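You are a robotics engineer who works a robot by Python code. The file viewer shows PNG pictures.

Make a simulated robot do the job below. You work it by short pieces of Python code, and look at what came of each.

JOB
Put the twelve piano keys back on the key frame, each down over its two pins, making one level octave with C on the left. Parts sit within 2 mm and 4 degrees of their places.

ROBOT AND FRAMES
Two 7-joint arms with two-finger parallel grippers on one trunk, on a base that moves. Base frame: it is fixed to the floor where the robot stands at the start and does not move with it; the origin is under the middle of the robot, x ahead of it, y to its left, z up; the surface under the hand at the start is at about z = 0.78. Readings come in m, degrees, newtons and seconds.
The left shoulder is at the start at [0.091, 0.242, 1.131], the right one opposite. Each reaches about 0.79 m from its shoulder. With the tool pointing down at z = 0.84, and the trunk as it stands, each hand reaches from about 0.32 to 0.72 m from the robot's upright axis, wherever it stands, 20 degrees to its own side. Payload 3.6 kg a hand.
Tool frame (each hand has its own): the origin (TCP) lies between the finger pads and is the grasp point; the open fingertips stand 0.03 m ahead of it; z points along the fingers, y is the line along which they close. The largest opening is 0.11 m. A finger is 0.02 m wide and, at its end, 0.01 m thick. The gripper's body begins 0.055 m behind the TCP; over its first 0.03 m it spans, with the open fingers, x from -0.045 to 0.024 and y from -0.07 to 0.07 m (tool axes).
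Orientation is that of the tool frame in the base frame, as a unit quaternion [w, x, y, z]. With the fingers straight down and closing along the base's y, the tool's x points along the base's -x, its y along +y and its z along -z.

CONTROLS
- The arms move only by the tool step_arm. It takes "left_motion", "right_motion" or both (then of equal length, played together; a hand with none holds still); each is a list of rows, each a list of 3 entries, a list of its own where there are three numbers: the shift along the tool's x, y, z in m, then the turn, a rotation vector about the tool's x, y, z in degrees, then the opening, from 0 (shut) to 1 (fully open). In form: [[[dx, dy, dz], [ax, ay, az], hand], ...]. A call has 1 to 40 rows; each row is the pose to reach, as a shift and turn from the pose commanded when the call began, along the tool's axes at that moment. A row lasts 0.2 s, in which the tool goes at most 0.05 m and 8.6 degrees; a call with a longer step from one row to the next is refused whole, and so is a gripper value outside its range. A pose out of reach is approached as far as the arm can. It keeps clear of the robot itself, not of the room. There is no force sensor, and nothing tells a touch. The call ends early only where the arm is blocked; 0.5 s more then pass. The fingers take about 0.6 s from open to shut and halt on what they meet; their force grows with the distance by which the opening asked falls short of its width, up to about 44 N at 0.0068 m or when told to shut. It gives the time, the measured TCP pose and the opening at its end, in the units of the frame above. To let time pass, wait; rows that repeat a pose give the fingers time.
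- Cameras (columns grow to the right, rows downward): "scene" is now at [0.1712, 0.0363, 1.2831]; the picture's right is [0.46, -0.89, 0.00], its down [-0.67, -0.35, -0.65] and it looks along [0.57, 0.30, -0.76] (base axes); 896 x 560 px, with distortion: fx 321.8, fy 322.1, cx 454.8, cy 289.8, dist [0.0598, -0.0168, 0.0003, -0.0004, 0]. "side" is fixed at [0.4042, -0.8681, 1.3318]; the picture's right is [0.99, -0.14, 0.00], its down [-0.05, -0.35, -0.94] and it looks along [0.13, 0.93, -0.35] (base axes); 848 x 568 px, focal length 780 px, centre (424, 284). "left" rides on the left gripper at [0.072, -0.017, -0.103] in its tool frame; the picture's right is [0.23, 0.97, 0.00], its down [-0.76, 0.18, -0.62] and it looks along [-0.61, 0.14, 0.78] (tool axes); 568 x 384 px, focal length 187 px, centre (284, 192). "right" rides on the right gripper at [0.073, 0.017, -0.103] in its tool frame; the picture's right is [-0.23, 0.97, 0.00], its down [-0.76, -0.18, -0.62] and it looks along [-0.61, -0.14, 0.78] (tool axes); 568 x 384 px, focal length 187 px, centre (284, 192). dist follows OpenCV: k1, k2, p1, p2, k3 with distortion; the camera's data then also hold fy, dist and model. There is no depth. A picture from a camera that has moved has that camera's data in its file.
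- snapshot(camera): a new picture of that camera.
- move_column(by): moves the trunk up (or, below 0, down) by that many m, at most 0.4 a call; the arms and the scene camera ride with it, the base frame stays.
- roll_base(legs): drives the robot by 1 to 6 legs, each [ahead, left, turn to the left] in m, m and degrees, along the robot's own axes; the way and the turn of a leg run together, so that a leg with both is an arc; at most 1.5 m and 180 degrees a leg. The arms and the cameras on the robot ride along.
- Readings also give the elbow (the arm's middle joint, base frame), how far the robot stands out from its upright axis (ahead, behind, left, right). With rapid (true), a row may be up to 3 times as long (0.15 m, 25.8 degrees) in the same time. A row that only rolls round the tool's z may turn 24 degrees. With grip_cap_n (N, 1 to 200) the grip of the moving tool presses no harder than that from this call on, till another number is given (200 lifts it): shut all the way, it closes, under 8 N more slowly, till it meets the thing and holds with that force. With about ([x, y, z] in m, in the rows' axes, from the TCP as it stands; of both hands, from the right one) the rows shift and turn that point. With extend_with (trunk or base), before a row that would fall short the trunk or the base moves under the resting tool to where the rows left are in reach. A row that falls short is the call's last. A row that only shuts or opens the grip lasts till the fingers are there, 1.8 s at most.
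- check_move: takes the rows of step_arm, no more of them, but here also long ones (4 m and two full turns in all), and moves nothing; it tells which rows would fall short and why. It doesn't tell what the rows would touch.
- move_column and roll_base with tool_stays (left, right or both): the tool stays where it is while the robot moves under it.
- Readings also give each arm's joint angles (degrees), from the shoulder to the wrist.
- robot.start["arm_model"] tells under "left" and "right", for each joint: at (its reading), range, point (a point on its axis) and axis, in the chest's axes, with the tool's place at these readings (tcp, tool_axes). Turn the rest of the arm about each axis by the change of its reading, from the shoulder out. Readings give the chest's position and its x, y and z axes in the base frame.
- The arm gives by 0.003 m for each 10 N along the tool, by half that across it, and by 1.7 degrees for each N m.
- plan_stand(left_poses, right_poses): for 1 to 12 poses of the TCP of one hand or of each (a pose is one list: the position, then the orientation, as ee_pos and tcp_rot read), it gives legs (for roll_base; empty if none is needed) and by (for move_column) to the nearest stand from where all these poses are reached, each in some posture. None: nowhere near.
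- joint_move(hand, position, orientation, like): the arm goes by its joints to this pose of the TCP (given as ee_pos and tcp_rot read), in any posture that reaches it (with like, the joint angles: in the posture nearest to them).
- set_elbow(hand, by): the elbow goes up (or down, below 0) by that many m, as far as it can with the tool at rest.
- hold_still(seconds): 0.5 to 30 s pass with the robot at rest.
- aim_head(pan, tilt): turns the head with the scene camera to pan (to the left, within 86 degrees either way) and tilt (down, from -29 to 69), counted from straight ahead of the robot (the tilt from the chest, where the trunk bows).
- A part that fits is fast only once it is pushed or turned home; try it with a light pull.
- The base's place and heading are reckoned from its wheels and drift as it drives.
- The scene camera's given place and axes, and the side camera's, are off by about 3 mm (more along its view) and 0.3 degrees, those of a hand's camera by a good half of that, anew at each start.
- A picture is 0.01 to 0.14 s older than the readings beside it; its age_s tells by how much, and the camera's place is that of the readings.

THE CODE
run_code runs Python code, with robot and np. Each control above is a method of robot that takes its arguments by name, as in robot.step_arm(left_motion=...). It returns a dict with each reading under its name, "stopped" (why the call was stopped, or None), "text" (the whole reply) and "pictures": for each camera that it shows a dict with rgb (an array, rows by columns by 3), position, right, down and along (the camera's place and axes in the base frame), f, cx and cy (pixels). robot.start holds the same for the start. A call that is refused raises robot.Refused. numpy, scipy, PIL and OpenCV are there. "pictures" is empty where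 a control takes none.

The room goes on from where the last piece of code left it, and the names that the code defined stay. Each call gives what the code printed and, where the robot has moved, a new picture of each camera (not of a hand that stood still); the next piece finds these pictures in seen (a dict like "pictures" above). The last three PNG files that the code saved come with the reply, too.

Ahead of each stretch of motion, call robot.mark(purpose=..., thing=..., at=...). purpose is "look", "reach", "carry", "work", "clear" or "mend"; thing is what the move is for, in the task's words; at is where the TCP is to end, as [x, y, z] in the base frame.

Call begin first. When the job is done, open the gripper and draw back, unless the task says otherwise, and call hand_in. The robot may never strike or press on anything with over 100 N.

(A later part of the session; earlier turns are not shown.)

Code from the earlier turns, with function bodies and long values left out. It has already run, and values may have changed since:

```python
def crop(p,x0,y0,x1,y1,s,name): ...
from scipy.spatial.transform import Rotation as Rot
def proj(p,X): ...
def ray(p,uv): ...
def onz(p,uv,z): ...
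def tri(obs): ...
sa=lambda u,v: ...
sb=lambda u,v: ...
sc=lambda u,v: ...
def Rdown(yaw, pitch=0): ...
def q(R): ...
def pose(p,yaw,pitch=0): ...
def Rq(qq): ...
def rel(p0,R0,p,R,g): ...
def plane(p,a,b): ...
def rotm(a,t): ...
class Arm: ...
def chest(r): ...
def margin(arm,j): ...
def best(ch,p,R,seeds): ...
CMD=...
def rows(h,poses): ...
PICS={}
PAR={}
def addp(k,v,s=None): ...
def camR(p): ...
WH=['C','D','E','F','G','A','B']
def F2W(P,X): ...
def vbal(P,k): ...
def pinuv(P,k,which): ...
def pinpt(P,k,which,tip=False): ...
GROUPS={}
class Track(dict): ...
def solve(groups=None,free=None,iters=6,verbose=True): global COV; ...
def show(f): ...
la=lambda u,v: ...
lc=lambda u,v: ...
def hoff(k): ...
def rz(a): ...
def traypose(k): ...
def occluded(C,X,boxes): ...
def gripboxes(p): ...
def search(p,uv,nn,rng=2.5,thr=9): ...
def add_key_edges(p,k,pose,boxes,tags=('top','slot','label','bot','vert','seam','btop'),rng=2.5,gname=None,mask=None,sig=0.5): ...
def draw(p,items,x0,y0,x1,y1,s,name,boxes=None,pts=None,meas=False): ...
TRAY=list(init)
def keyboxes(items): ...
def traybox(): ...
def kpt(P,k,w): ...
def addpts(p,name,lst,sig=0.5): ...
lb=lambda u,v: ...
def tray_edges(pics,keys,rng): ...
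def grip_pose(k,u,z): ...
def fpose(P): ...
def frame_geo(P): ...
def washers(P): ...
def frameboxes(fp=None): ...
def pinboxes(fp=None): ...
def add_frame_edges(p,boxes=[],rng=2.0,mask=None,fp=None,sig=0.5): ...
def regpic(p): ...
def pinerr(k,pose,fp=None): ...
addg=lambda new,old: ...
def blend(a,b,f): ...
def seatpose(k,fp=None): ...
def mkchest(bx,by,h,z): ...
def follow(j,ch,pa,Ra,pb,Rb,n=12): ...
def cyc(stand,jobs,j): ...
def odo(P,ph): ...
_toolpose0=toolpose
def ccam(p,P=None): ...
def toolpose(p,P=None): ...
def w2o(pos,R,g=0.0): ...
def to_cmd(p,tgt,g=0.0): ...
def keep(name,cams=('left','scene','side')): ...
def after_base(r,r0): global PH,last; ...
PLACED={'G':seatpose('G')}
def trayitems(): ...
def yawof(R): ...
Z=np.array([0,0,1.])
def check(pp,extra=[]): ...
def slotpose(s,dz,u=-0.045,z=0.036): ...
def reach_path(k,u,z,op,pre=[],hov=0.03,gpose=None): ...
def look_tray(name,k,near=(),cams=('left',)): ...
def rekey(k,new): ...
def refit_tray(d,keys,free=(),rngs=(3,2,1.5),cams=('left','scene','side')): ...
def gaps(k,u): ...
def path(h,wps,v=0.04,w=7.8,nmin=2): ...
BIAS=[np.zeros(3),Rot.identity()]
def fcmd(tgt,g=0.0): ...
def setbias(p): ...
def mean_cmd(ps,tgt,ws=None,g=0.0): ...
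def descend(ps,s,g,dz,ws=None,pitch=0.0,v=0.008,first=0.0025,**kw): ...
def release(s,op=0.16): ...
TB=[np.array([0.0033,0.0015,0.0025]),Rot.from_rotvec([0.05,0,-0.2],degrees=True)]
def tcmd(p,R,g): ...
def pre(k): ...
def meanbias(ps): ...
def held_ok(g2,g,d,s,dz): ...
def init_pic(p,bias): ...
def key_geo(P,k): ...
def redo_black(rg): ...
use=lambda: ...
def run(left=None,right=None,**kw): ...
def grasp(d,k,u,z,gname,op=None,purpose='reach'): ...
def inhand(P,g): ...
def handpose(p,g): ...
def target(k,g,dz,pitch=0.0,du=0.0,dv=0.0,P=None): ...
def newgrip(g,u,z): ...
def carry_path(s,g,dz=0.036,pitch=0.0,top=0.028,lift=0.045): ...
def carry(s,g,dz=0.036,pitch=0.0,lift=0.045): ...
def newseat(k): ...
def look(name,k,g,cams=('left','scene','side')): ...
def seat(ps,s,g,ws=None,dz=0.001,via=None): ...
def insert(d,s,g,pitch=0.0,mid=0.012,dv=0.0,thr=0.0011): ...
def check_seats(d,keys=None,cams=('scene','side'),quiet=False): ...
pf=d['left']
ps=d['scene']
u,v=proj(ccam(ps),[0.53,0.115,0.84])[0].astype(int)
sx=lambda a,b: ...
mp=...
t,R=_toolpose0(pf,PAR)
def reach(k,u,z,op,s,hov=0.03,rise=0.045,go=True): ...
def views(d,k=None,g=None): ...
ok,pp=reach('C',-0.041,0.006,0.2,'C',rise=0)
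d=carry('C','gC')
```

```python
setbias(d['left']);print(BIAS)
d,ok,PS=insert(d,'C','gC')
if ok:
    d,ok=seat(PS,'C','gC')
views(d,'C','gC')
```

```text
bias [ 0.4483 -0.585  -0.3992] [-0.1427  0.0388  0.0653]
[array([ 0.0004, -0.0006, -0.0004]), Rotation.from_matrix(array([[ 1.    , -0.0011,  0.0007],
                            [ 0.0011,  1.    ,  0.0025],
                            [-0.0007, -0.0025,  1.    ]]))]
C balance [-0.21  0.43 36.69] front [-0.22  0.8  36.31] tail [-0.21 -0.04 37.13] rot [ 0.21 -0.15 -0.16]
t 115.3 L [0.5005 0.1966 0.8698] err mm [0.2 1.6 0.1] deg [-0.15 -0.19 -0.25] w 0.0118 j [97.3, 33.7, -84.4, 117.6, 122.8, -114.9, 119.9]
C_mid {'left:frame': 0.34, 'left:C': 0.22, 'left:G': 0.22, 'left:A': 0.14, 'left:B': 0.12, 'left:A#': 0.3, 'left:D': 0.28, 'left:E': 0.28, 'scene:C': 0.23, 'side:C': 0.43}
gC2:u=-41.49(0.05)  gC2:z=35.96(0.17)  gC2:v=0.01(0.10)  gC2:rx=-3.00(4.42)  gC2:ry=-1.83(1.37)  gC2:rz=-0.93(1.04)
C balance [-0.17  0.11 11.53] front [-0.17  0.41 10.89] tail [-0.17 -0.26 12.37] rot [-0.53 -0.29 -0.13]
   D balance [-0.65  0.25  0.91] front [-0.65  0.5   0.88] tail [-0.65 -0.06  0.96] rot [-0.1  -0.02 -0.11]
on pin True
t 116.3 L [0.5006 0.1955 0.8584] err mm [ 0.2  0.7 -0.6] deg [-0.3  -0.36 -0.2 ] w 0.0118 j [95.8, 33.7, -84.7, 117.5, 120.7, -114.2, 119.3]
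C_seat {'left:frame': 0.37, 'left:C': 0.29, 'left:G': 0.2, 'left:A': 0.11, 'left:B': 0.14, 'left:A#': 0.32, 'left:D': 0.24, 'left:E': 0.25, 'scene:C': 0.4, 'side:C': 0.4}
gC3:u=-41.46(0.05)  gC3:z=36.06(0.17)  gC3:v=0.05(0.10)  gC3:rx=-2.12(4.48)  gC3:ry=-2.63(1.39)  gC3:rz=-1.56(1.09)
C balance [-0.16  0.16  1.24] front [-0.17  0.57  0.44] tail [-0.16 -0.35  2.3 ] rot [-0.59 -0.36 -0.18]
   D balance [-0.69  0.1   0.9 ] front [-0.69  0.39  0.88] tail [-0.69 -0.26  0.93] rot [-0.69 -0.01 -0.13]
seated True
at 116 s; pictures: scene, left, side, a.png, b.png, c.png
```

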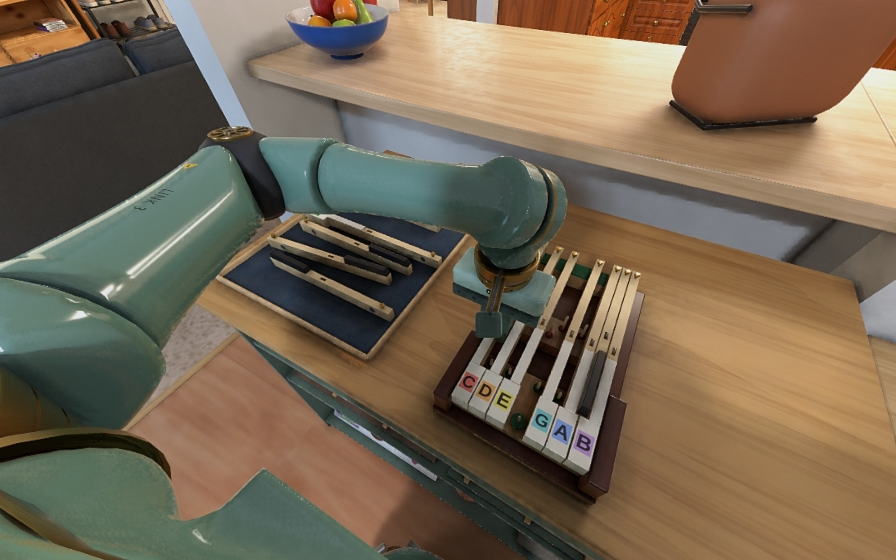

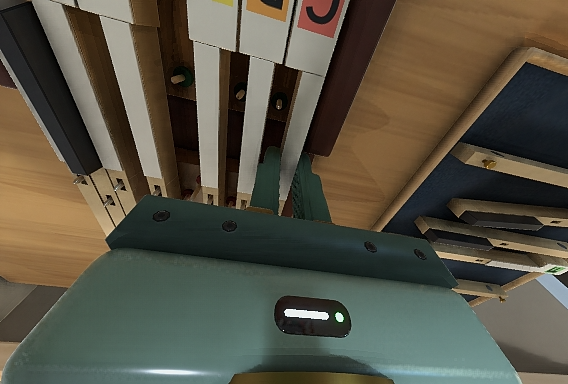

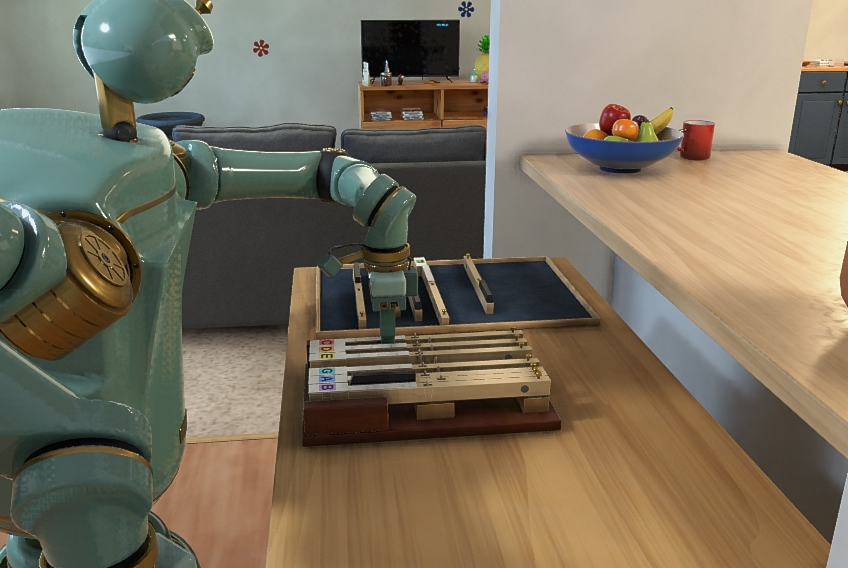

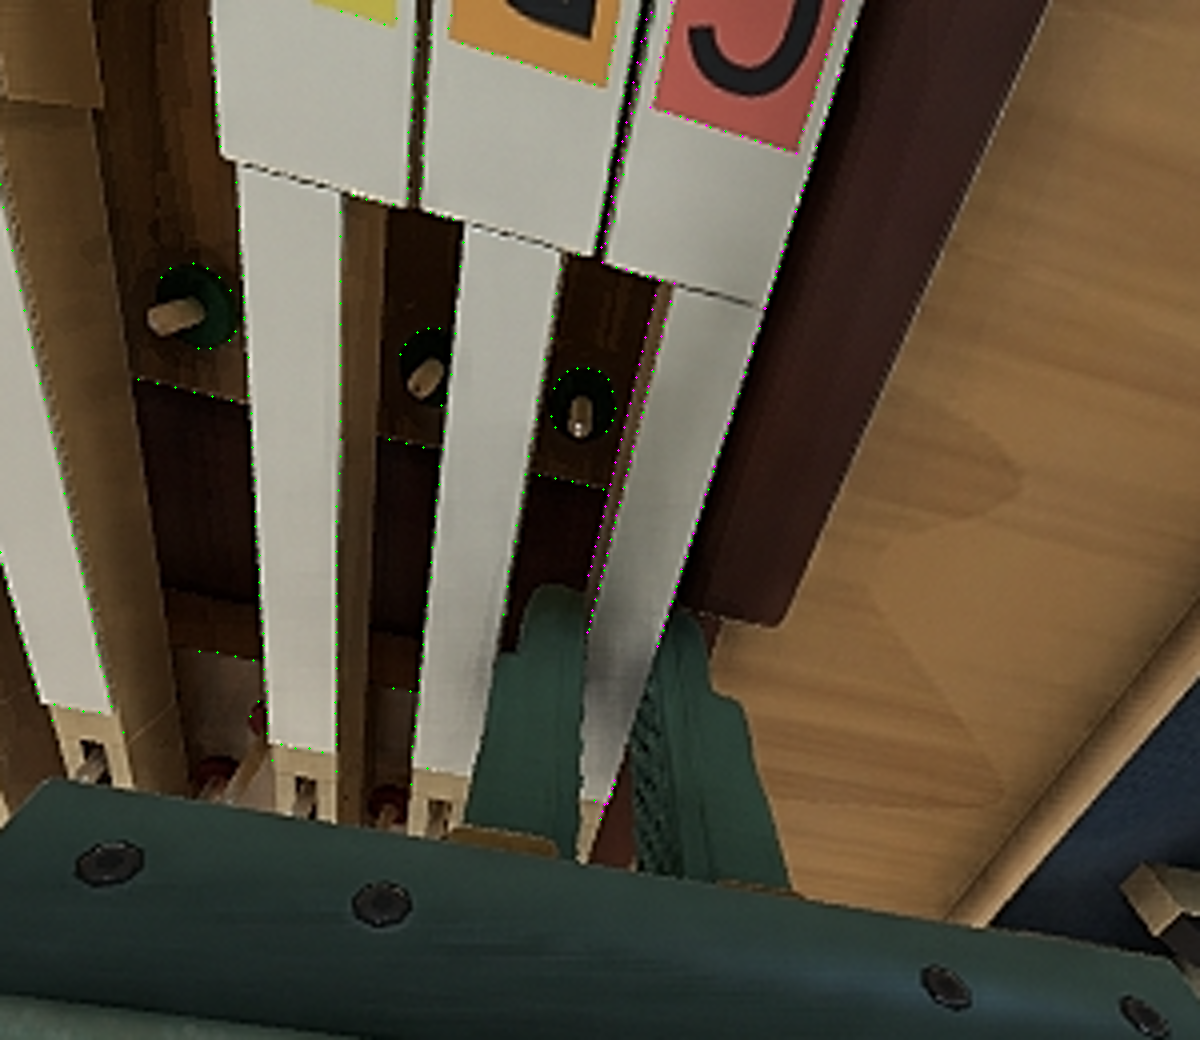

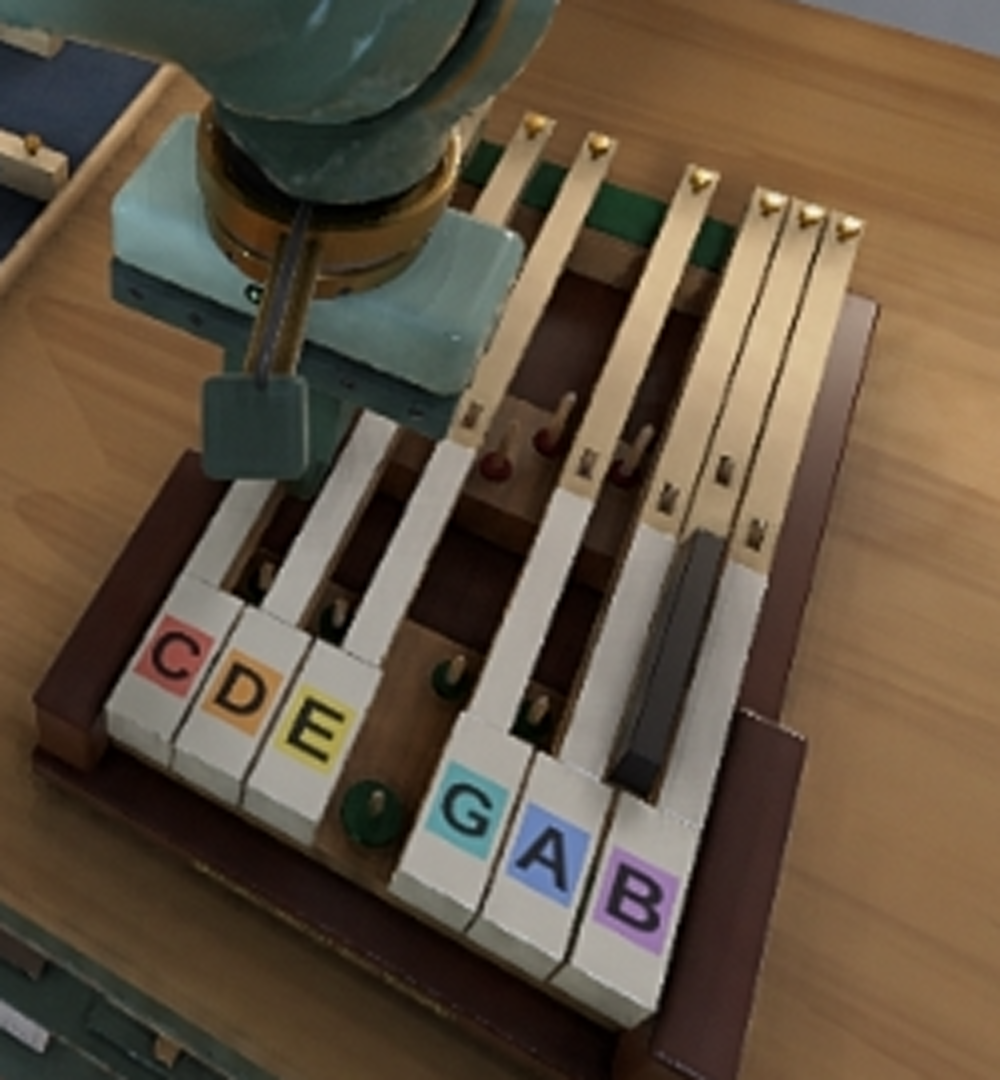

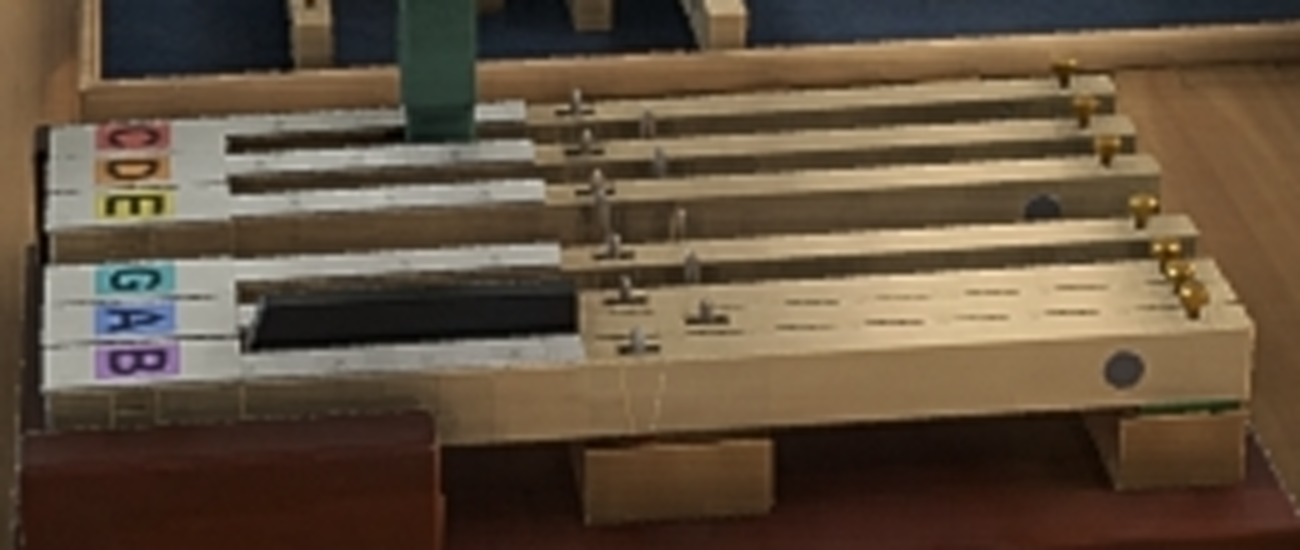

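```python
meanbias(PS+[d['left']])
release('C')
ok,pp=reach('F',-0.040,0.0164,0.2,'F',hov=0.022)
print(ok)
if ok: d=pre('F')
```

```text
bias [ 0.7129 -0.935  -0.2111] [0.1497 0.1388 0.1754]
t 117.0 L [0.4995 0.1944 0.8584] err mm [-0.9 -0.4 -0.6] deg [ 0.04 -0.02 -0.31] w 0.0175 j [96.1, 33.3, -85.1, 117.2, 121.2, -114.5, 119.7]
17 every row is in reach
t 120.7 L [0.6186 0.562  0.8517] err mm [ 0.8  1.1 -2. ] deg [-0.24 -0.08 -0.44] w 0.0216 j [70.1, 54.3, -37.7, 74.5, 113.2, -132.5, -35.1]
True
G balance [-0.24  0.05  1.  ] front [-0.25  0.43  1.15] tail [-0.24 -0.43  0.9 ] rot [-1.15  0.04 -0.16]
A balance [-0.34  0.51  0.7 ] front [-0.34  0.58  0.6 ] tail [-0.34  0.42  0.81] rot [-0.19 -0.04 -0.03]
B balance [-0.04 -0.29  0.83] front [-0.02  0.14  0.9 ] tail [-0.04 -0.82  0.73] rot [-0.15  0.03 -0.18]
A# balance [-0.15  0.42  0.51] front [-0.15  0.61  0.84] tail [-0.15  0.14  0.02] rot [ 1.47  0.19 -0.11]
D balance [-0.54 -0.41  0.87] front [-0.55  0.02  0.87] tail [-0.54 -0.94  0.88] rot [-0.85 -0.   -0.18]
E balance [-0.32 -0.07  0.99] front [-0.32  0.03  0.98] tail [-0.32 -0.2   0.95] rot [-0.88  0.02 -0.04]
C balance [-0.25  0.28  0.91] front [-0.26  0.6   0.95] tail [-0.25 -0.12  0.93] rot [-0.77 -0.01 -0.14]
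{'F_pre_scene:frame': (93, 0.37), 'F_pre_scene:G': (133, 0.19), 'F_pre_scene:A': (143, 0.34), 'F_pre_scene:B': (143, 0.43), 'F_pre_scene:A#': (92, 0.75), 'F_pre_scene:D': (126, 0.23), 'F_pre_scene:E': (125, 0.27), 'F_pre_scene:C': (152, 0.14), 'F_pre_left:b2': (197, 0.16), 'F_pre_left:b3': (118, 0.33), 'F_pre_left:F': (134, 0.22), 'F_pre_left:b4b': (178, 0.08)}
tool in key axes [-42.34   1.03  68.46] rot [ 0.13 -0.16 -0.26]
at 121 s; pictures: scene, left, side, b.png, c.png, a.png
```

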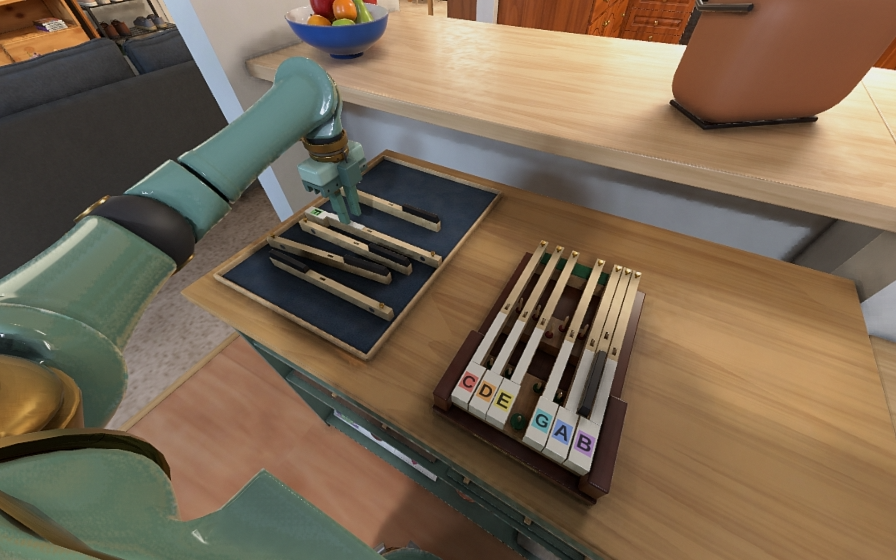

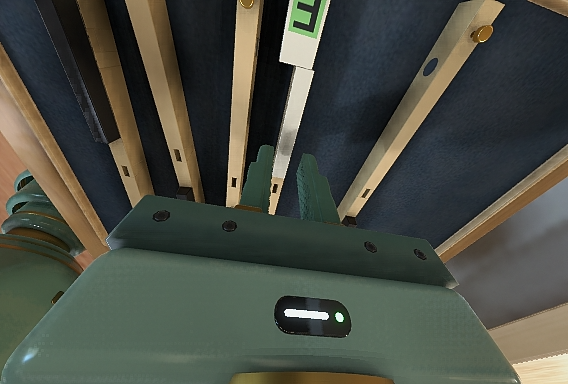

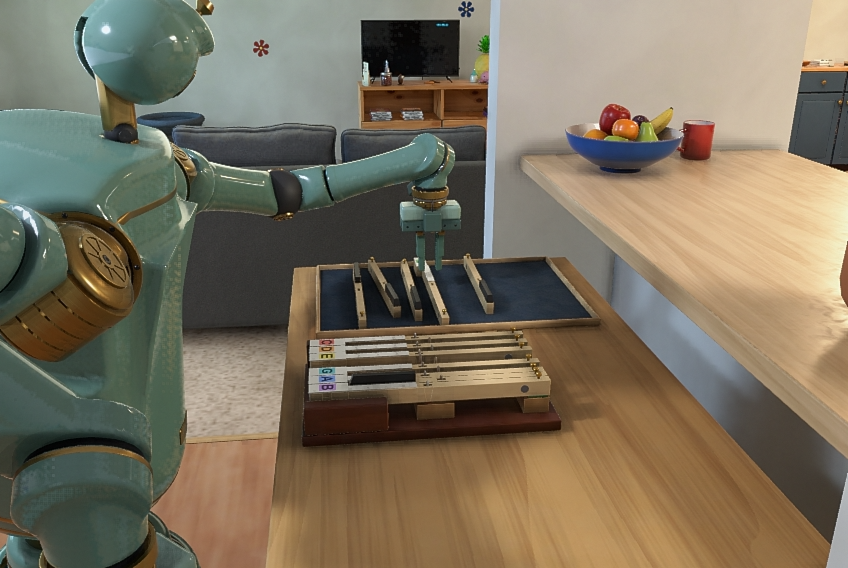

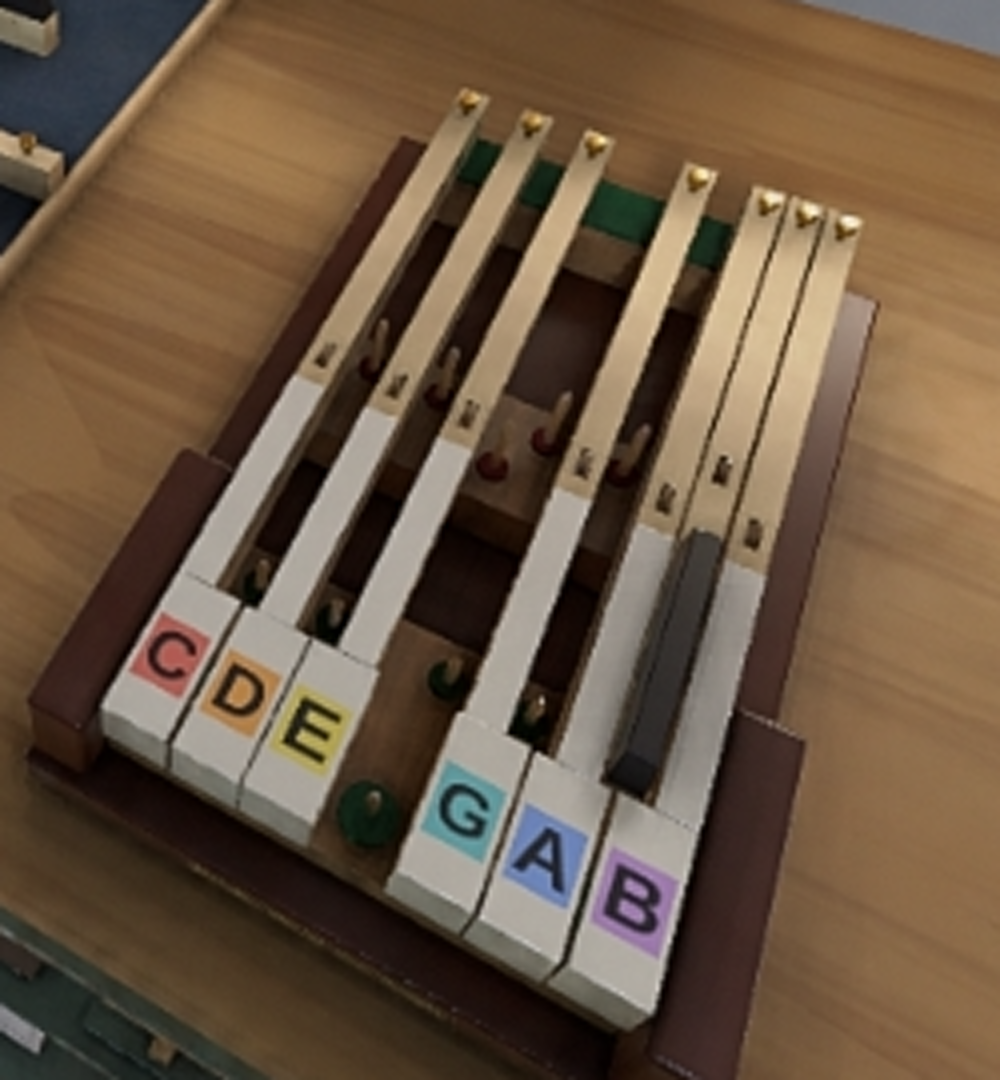

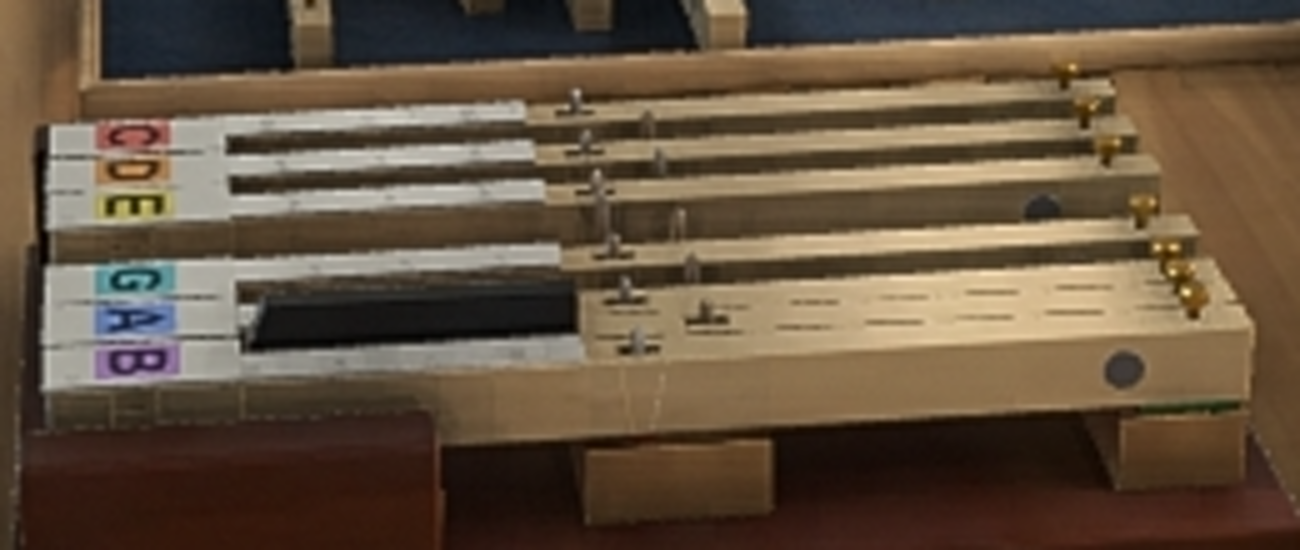

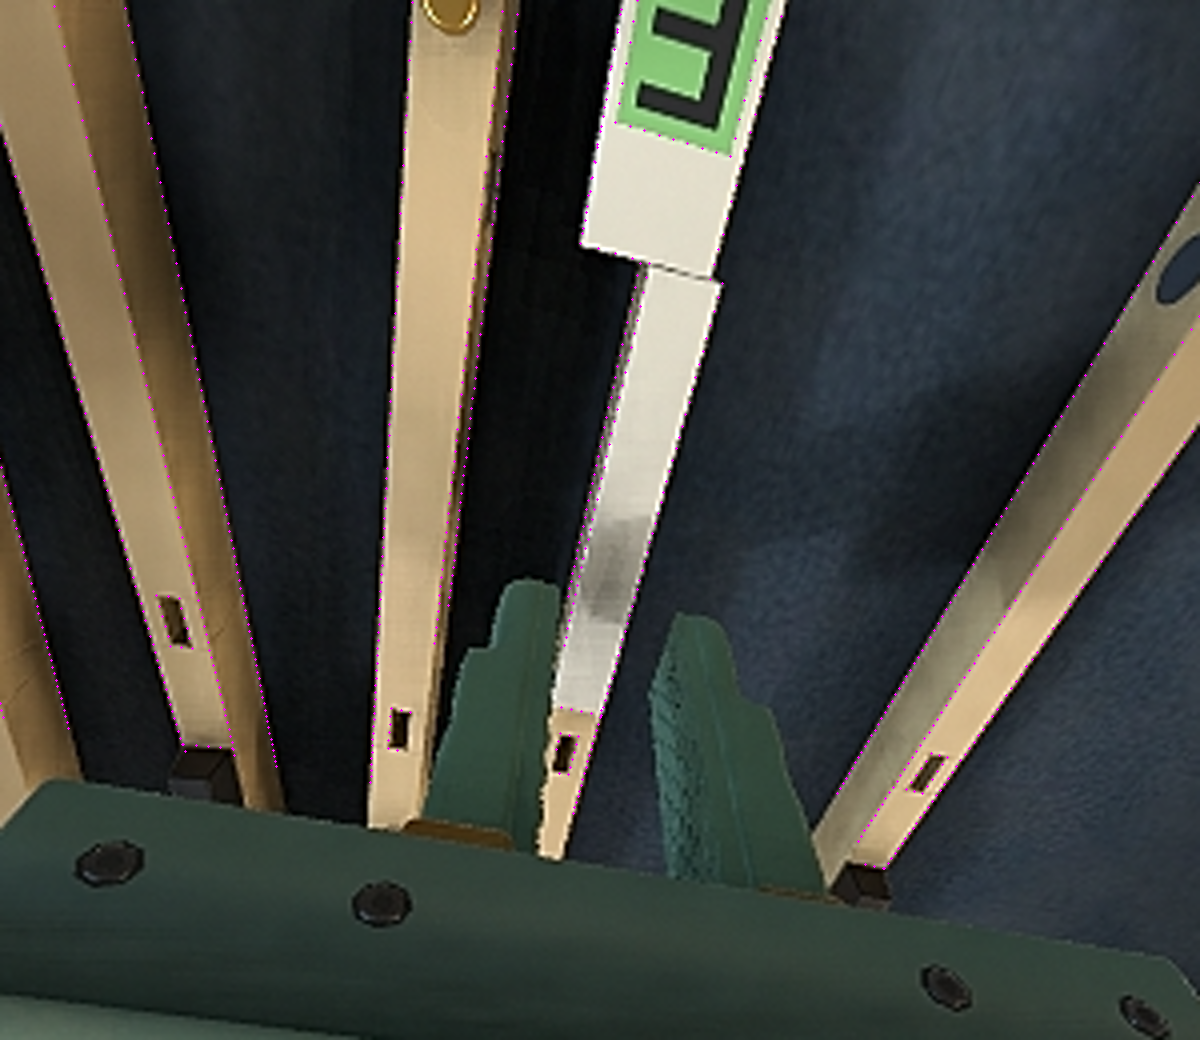

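```python
r=grasp(d,'F',-0.040,0.0164,'gF')
crop(PICS['gF_side'] if 'gF_side' in PICS else seen['side'],380,220,480,330,8,'c.png') if False else None
```

```text
3 every row is in reach
t 121.7 L [0.6187 0.559  0.8305] err mm [ 1.9  0.4 -1.1] deg [-0.    0.03 -0.05] w 0.0216 j [67.2, 53.6, -37.3, 74.7, 109.5, -129.1, -36.6]
t 122.3 L [0.6178 0.56   0.8312] err mm [ 1.   1.4 -0.4] deg [-0.    0.03 -0.05] w 0.0117 j [67.1, 53.9, -37.3, 74.9, 109.7, -129.1, -36.5]
{'gF_left:F': (112, 0.17)}
gF:u=-39.82(0.18)  gF:z=46.57(0.63)  gF:v=0.00(0.15)  gF:rx=-0.15(4.70)  gF:ry=3.47(7.62)  gF:rz=-2.03(1.46)
at 122 s; pictures: scene, left, side
```

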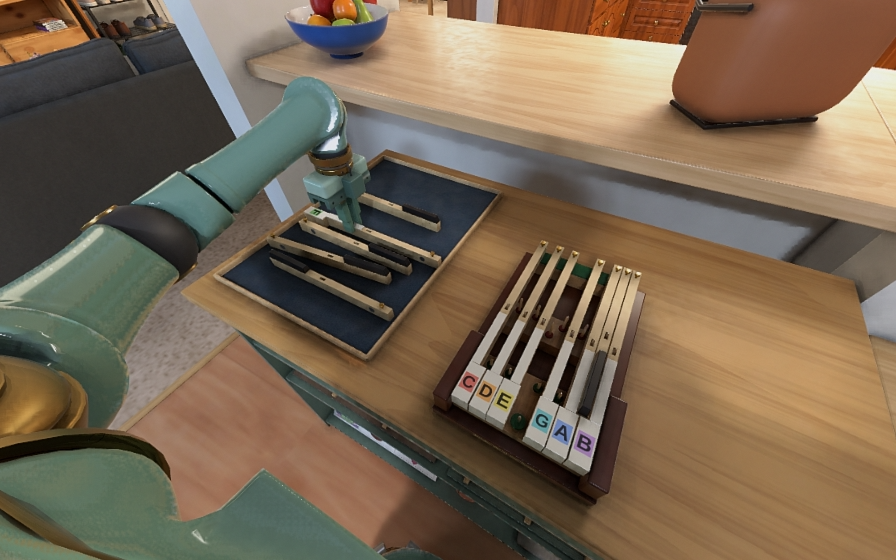

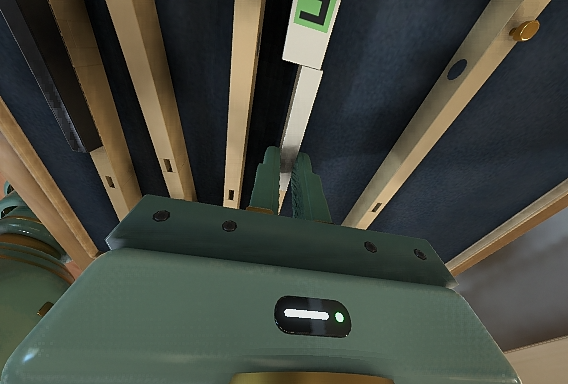

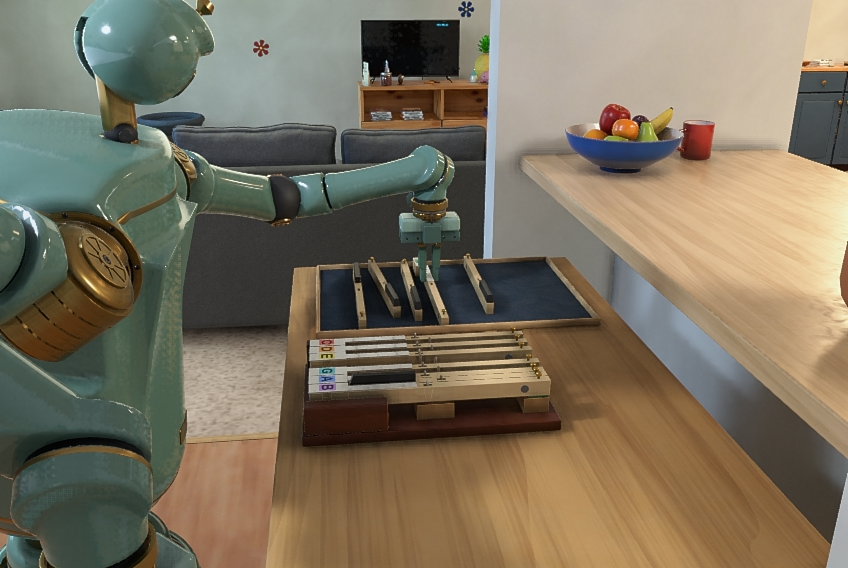

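```python
pp,c=carry_path('F','gF',0.036,0.0)
assert check(pp,[(c[0]-Z*0.036,c[1],0)])
robot.mark(purpose='carry',thing='F key',at=list(map(float,c[0]-Z*0.028)))
p0,R0,_=CMD['left']
r=run(path('left',[(p0+Z*0.045,R0,0)],v=0.024))
addg('gFl','gF');d2=keep('gFl',('left',));p=d2['left'];hp=handpose(p,'gFl')
for rg in(4,3,2,1.5):
    add_key_edges(p,'F',hp,keyboxes([('F',hp)]),rng=rg,tags=('top','label'))
    solve([n for n in GROUPS if n.startswith('gFl_')],free=lambda n:n.startswith('gFl:'),iters=2,verbose=rg==1.5)
GROUPS.pop(p['name']+':F');show(lambda n:n.startswith('gFl:'))
if abs(PAR['gFl:ry']-PAR['gF:ry'])<0.012 and abs(PAR['gFl:z']-PAR['gF:z'])<0.0012 and r['left_width']>0.01:
    d=carry('F','gF',lift=0)
```

```text
18 every row is in reach
t 123.3 L [0.6168 0.5601 0.8752] err mm [ 0.   1.5 -1.4] deg [ 0.16  0.03 -0.05] w 0.0117 j [73.9, 55.3, -40.4, 75.5, 117.7, -136.4, -30.5]
{'gFl_left:F': (108, 0.19)}
gFl:u=-39.76(0.15)  gFl:z=46.28(0.43)  gFl:v=-0.06(0.14)  gFl:rx=-0.42(4.68)  gFl:ry=0.35(5.73)  gFl:rz=-2.58(1.27)
16 every row is in reach
t 126.9 L [0.5006 0.1255 0.9054] err mm [-0.4 -0.4  0.7] deg [-0.04 -0.06 -0.08] w 0.0117 j [107.4, 20.8, -88.9, 109.8, 128.8, -111.2, 124.1]
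F_over {'left:frame': 0.52, 'left:F': 0.29, 'left:G': 0.29, 'left:A': 0.25, 'left:B': 0.22, 'left:A#': 0.15, 'left:D': 0.23, 'left:E': 0.23, 'left:C': 0.15, 'scene:F': 0.27, 'side:F': 0.48}
gF:u=-39.91(0.06)  gF:z=46.60(0.19)  gF:v=0.00(0.12)  gF:rx=-2.07(4.16)  gF:ry=-0.15(1.30)  gF:rz=-2.89(1.12)
F balance [-0.11 -0.23 36.37] front [-0.1  -0.45 36.07] tail [-0.11  0.03 36.75] rot [-0.08 -0.13  0.09]
   G balance [-0.14  0.05  1.04] front [-0.15  0.61  1.09] tail [-0.14 -0.66  1.03] rot [-0.68  0.01 -0.24]
   E balance [-0.25  0.68  1.37] front [-0.26  0.3   1.37] tail [-0.25  1.16  1.4 ] rot [ 0.41 -0.01  0.16]
at 127 s; pictures: scene, left, side, a.png, b.png, c.png
```

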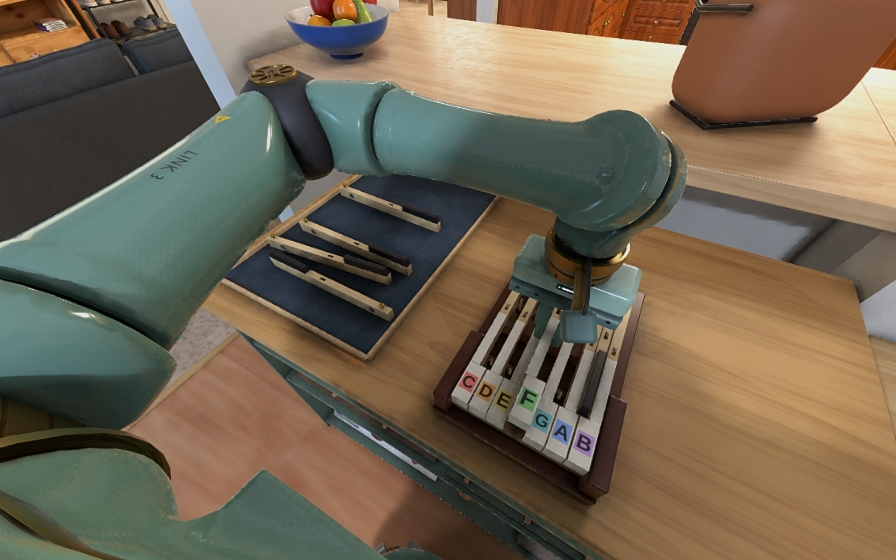

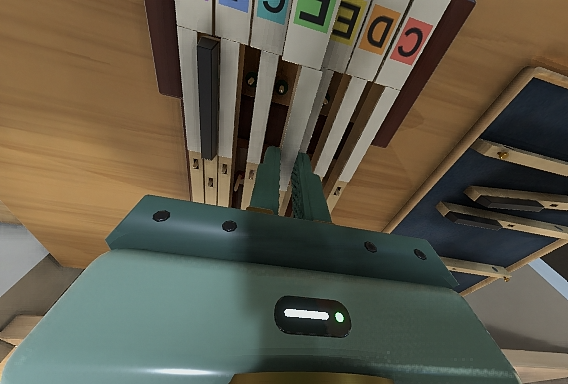

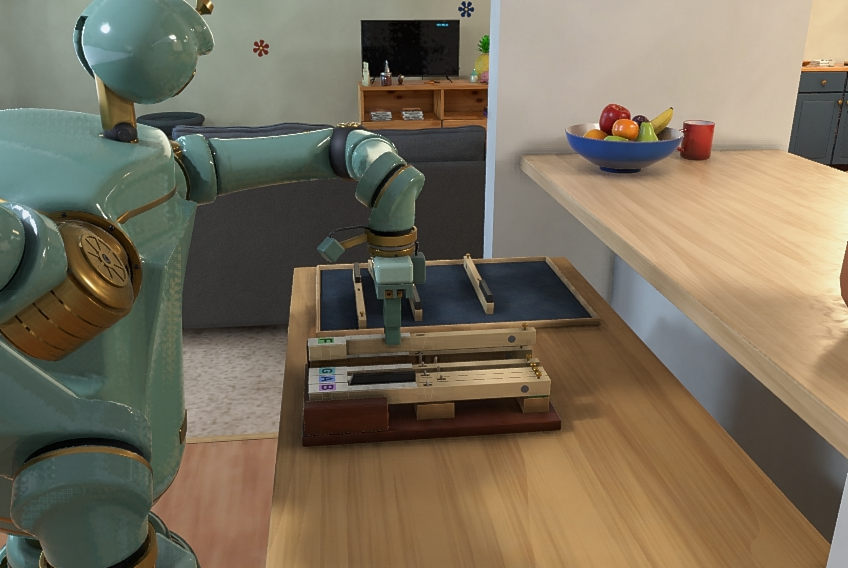

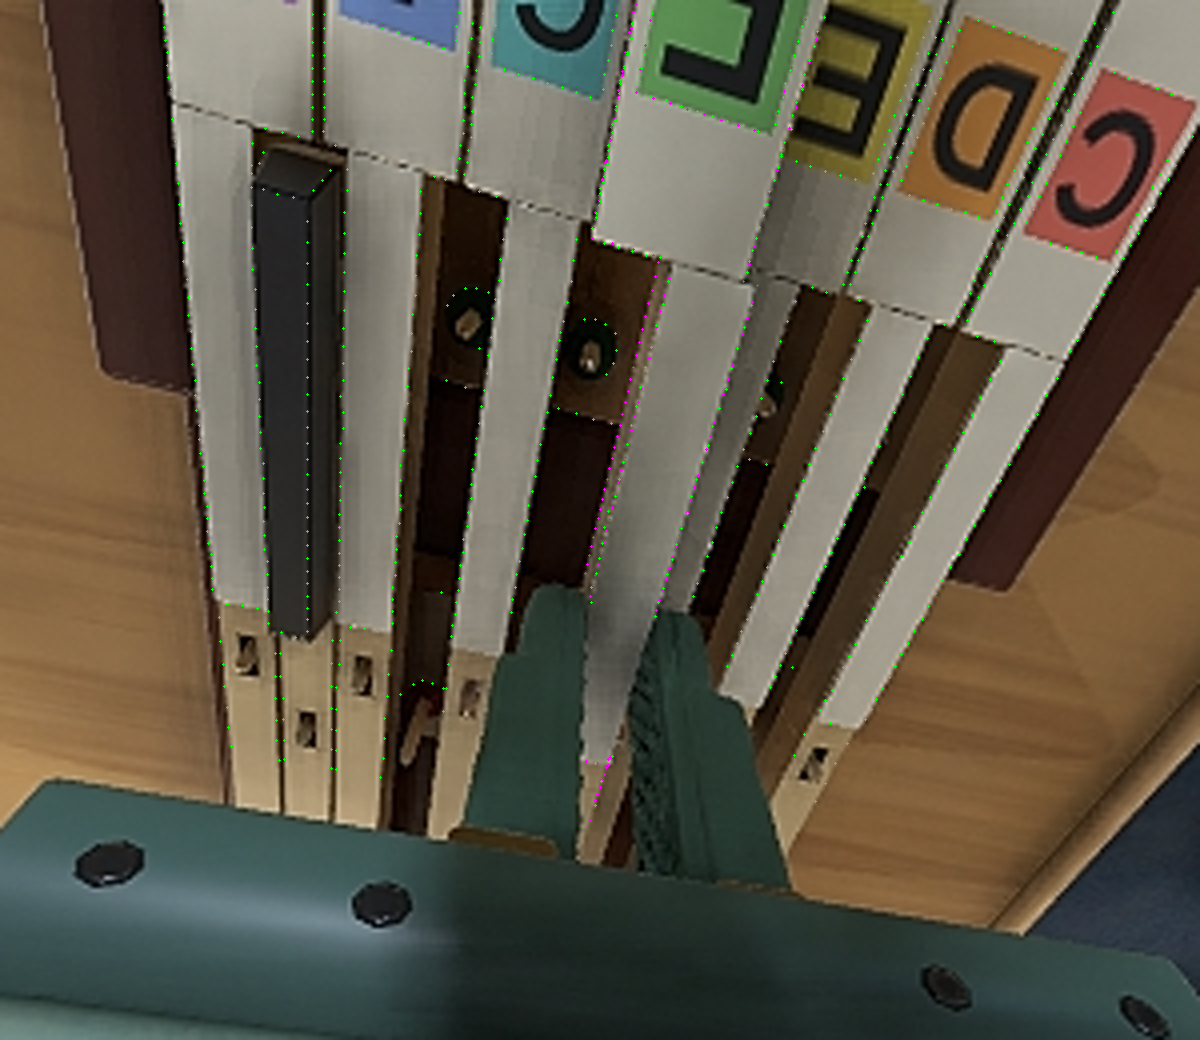

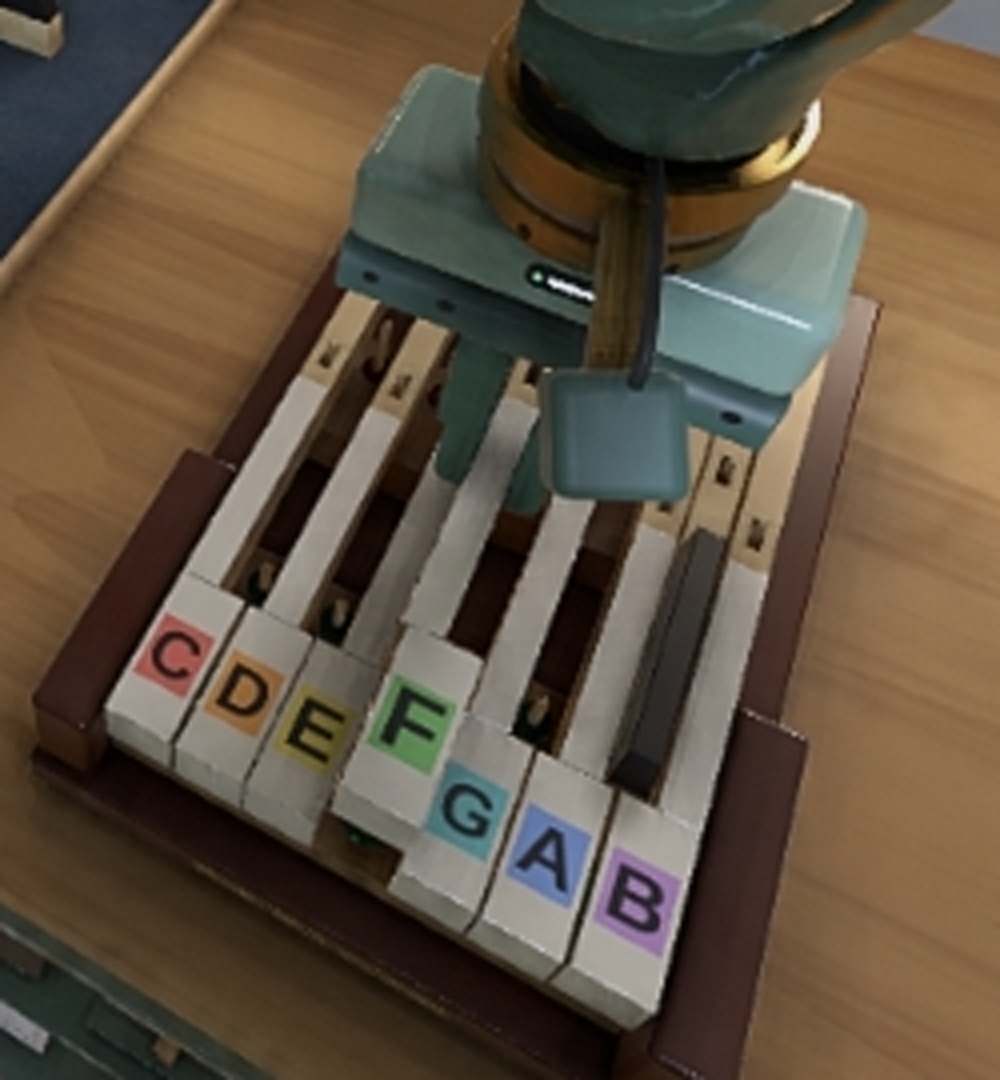

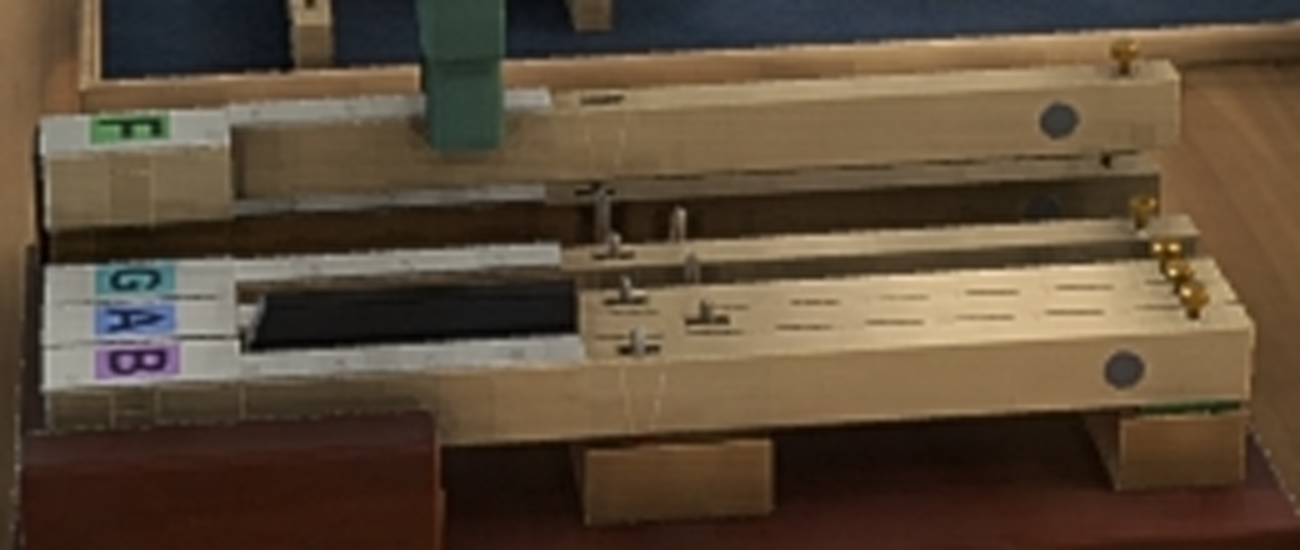

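```python
d,ok,PS=insert(d,'F','gF',mid=0.016,dv=0.0001)
views(d,'F','gF2')
```

```text
F balance [-0.11 -0.23 36.37] front [-0.1  -0.45 36.07] tail [-0.11  0.03 36.75] rot [-0.08 -0.13  0.09]
t 128.2 L [0.5012 0.1275 0.8844] err mm [ 0.1  1.3 -0.1] deg [-0.02 -0.1  -0.04] w 0.0117 j [103.9, 20.8, -88.8, 109.8, 125.4, -111.3, 123.9]
F_mid {'left:frame': 0.4, 'left:F': 0.29, 'left:G': 0.28, 'left:A': 0.28, 'left:B': 0.31, 'left:A#': 0.19, 'left:D': 0.23, 'left:E': 0.22, 'left:C': 0.15, 'scene:F': 0.29, 'side:F': 0.49}
gF2:u=-39.85(0.06)  gF2:z=46.38(0.17)  gF2:v=0.06(0.12)  gF2:rx=-3.59(4.23)  gF2:ry=-1.85(1.32)  gF2:rz=-2.26(1.10)
F balance [ 0.42  0.19 15.67] front [ 0.43 -0.07 15.45] tail [ 0.42  0.51 15.94] rot [-0.04 -0.1   0.11]
   G balance [-0.15  0.04  0.97] front [-0.15  0.29  1.04] tail [-0.15 -0.28  0.91] rot [-0.53  0.02 -0.11]
   E balance [-0.3   0.26  0.91] front [-0.3   0.27  1.08] tail [-0.3   0.25  0.71] rot [ 0.28  0.07 -0.01]
on pin True
at 128 s; pictures: scene, left, side, a.png, b.png, c.png
```

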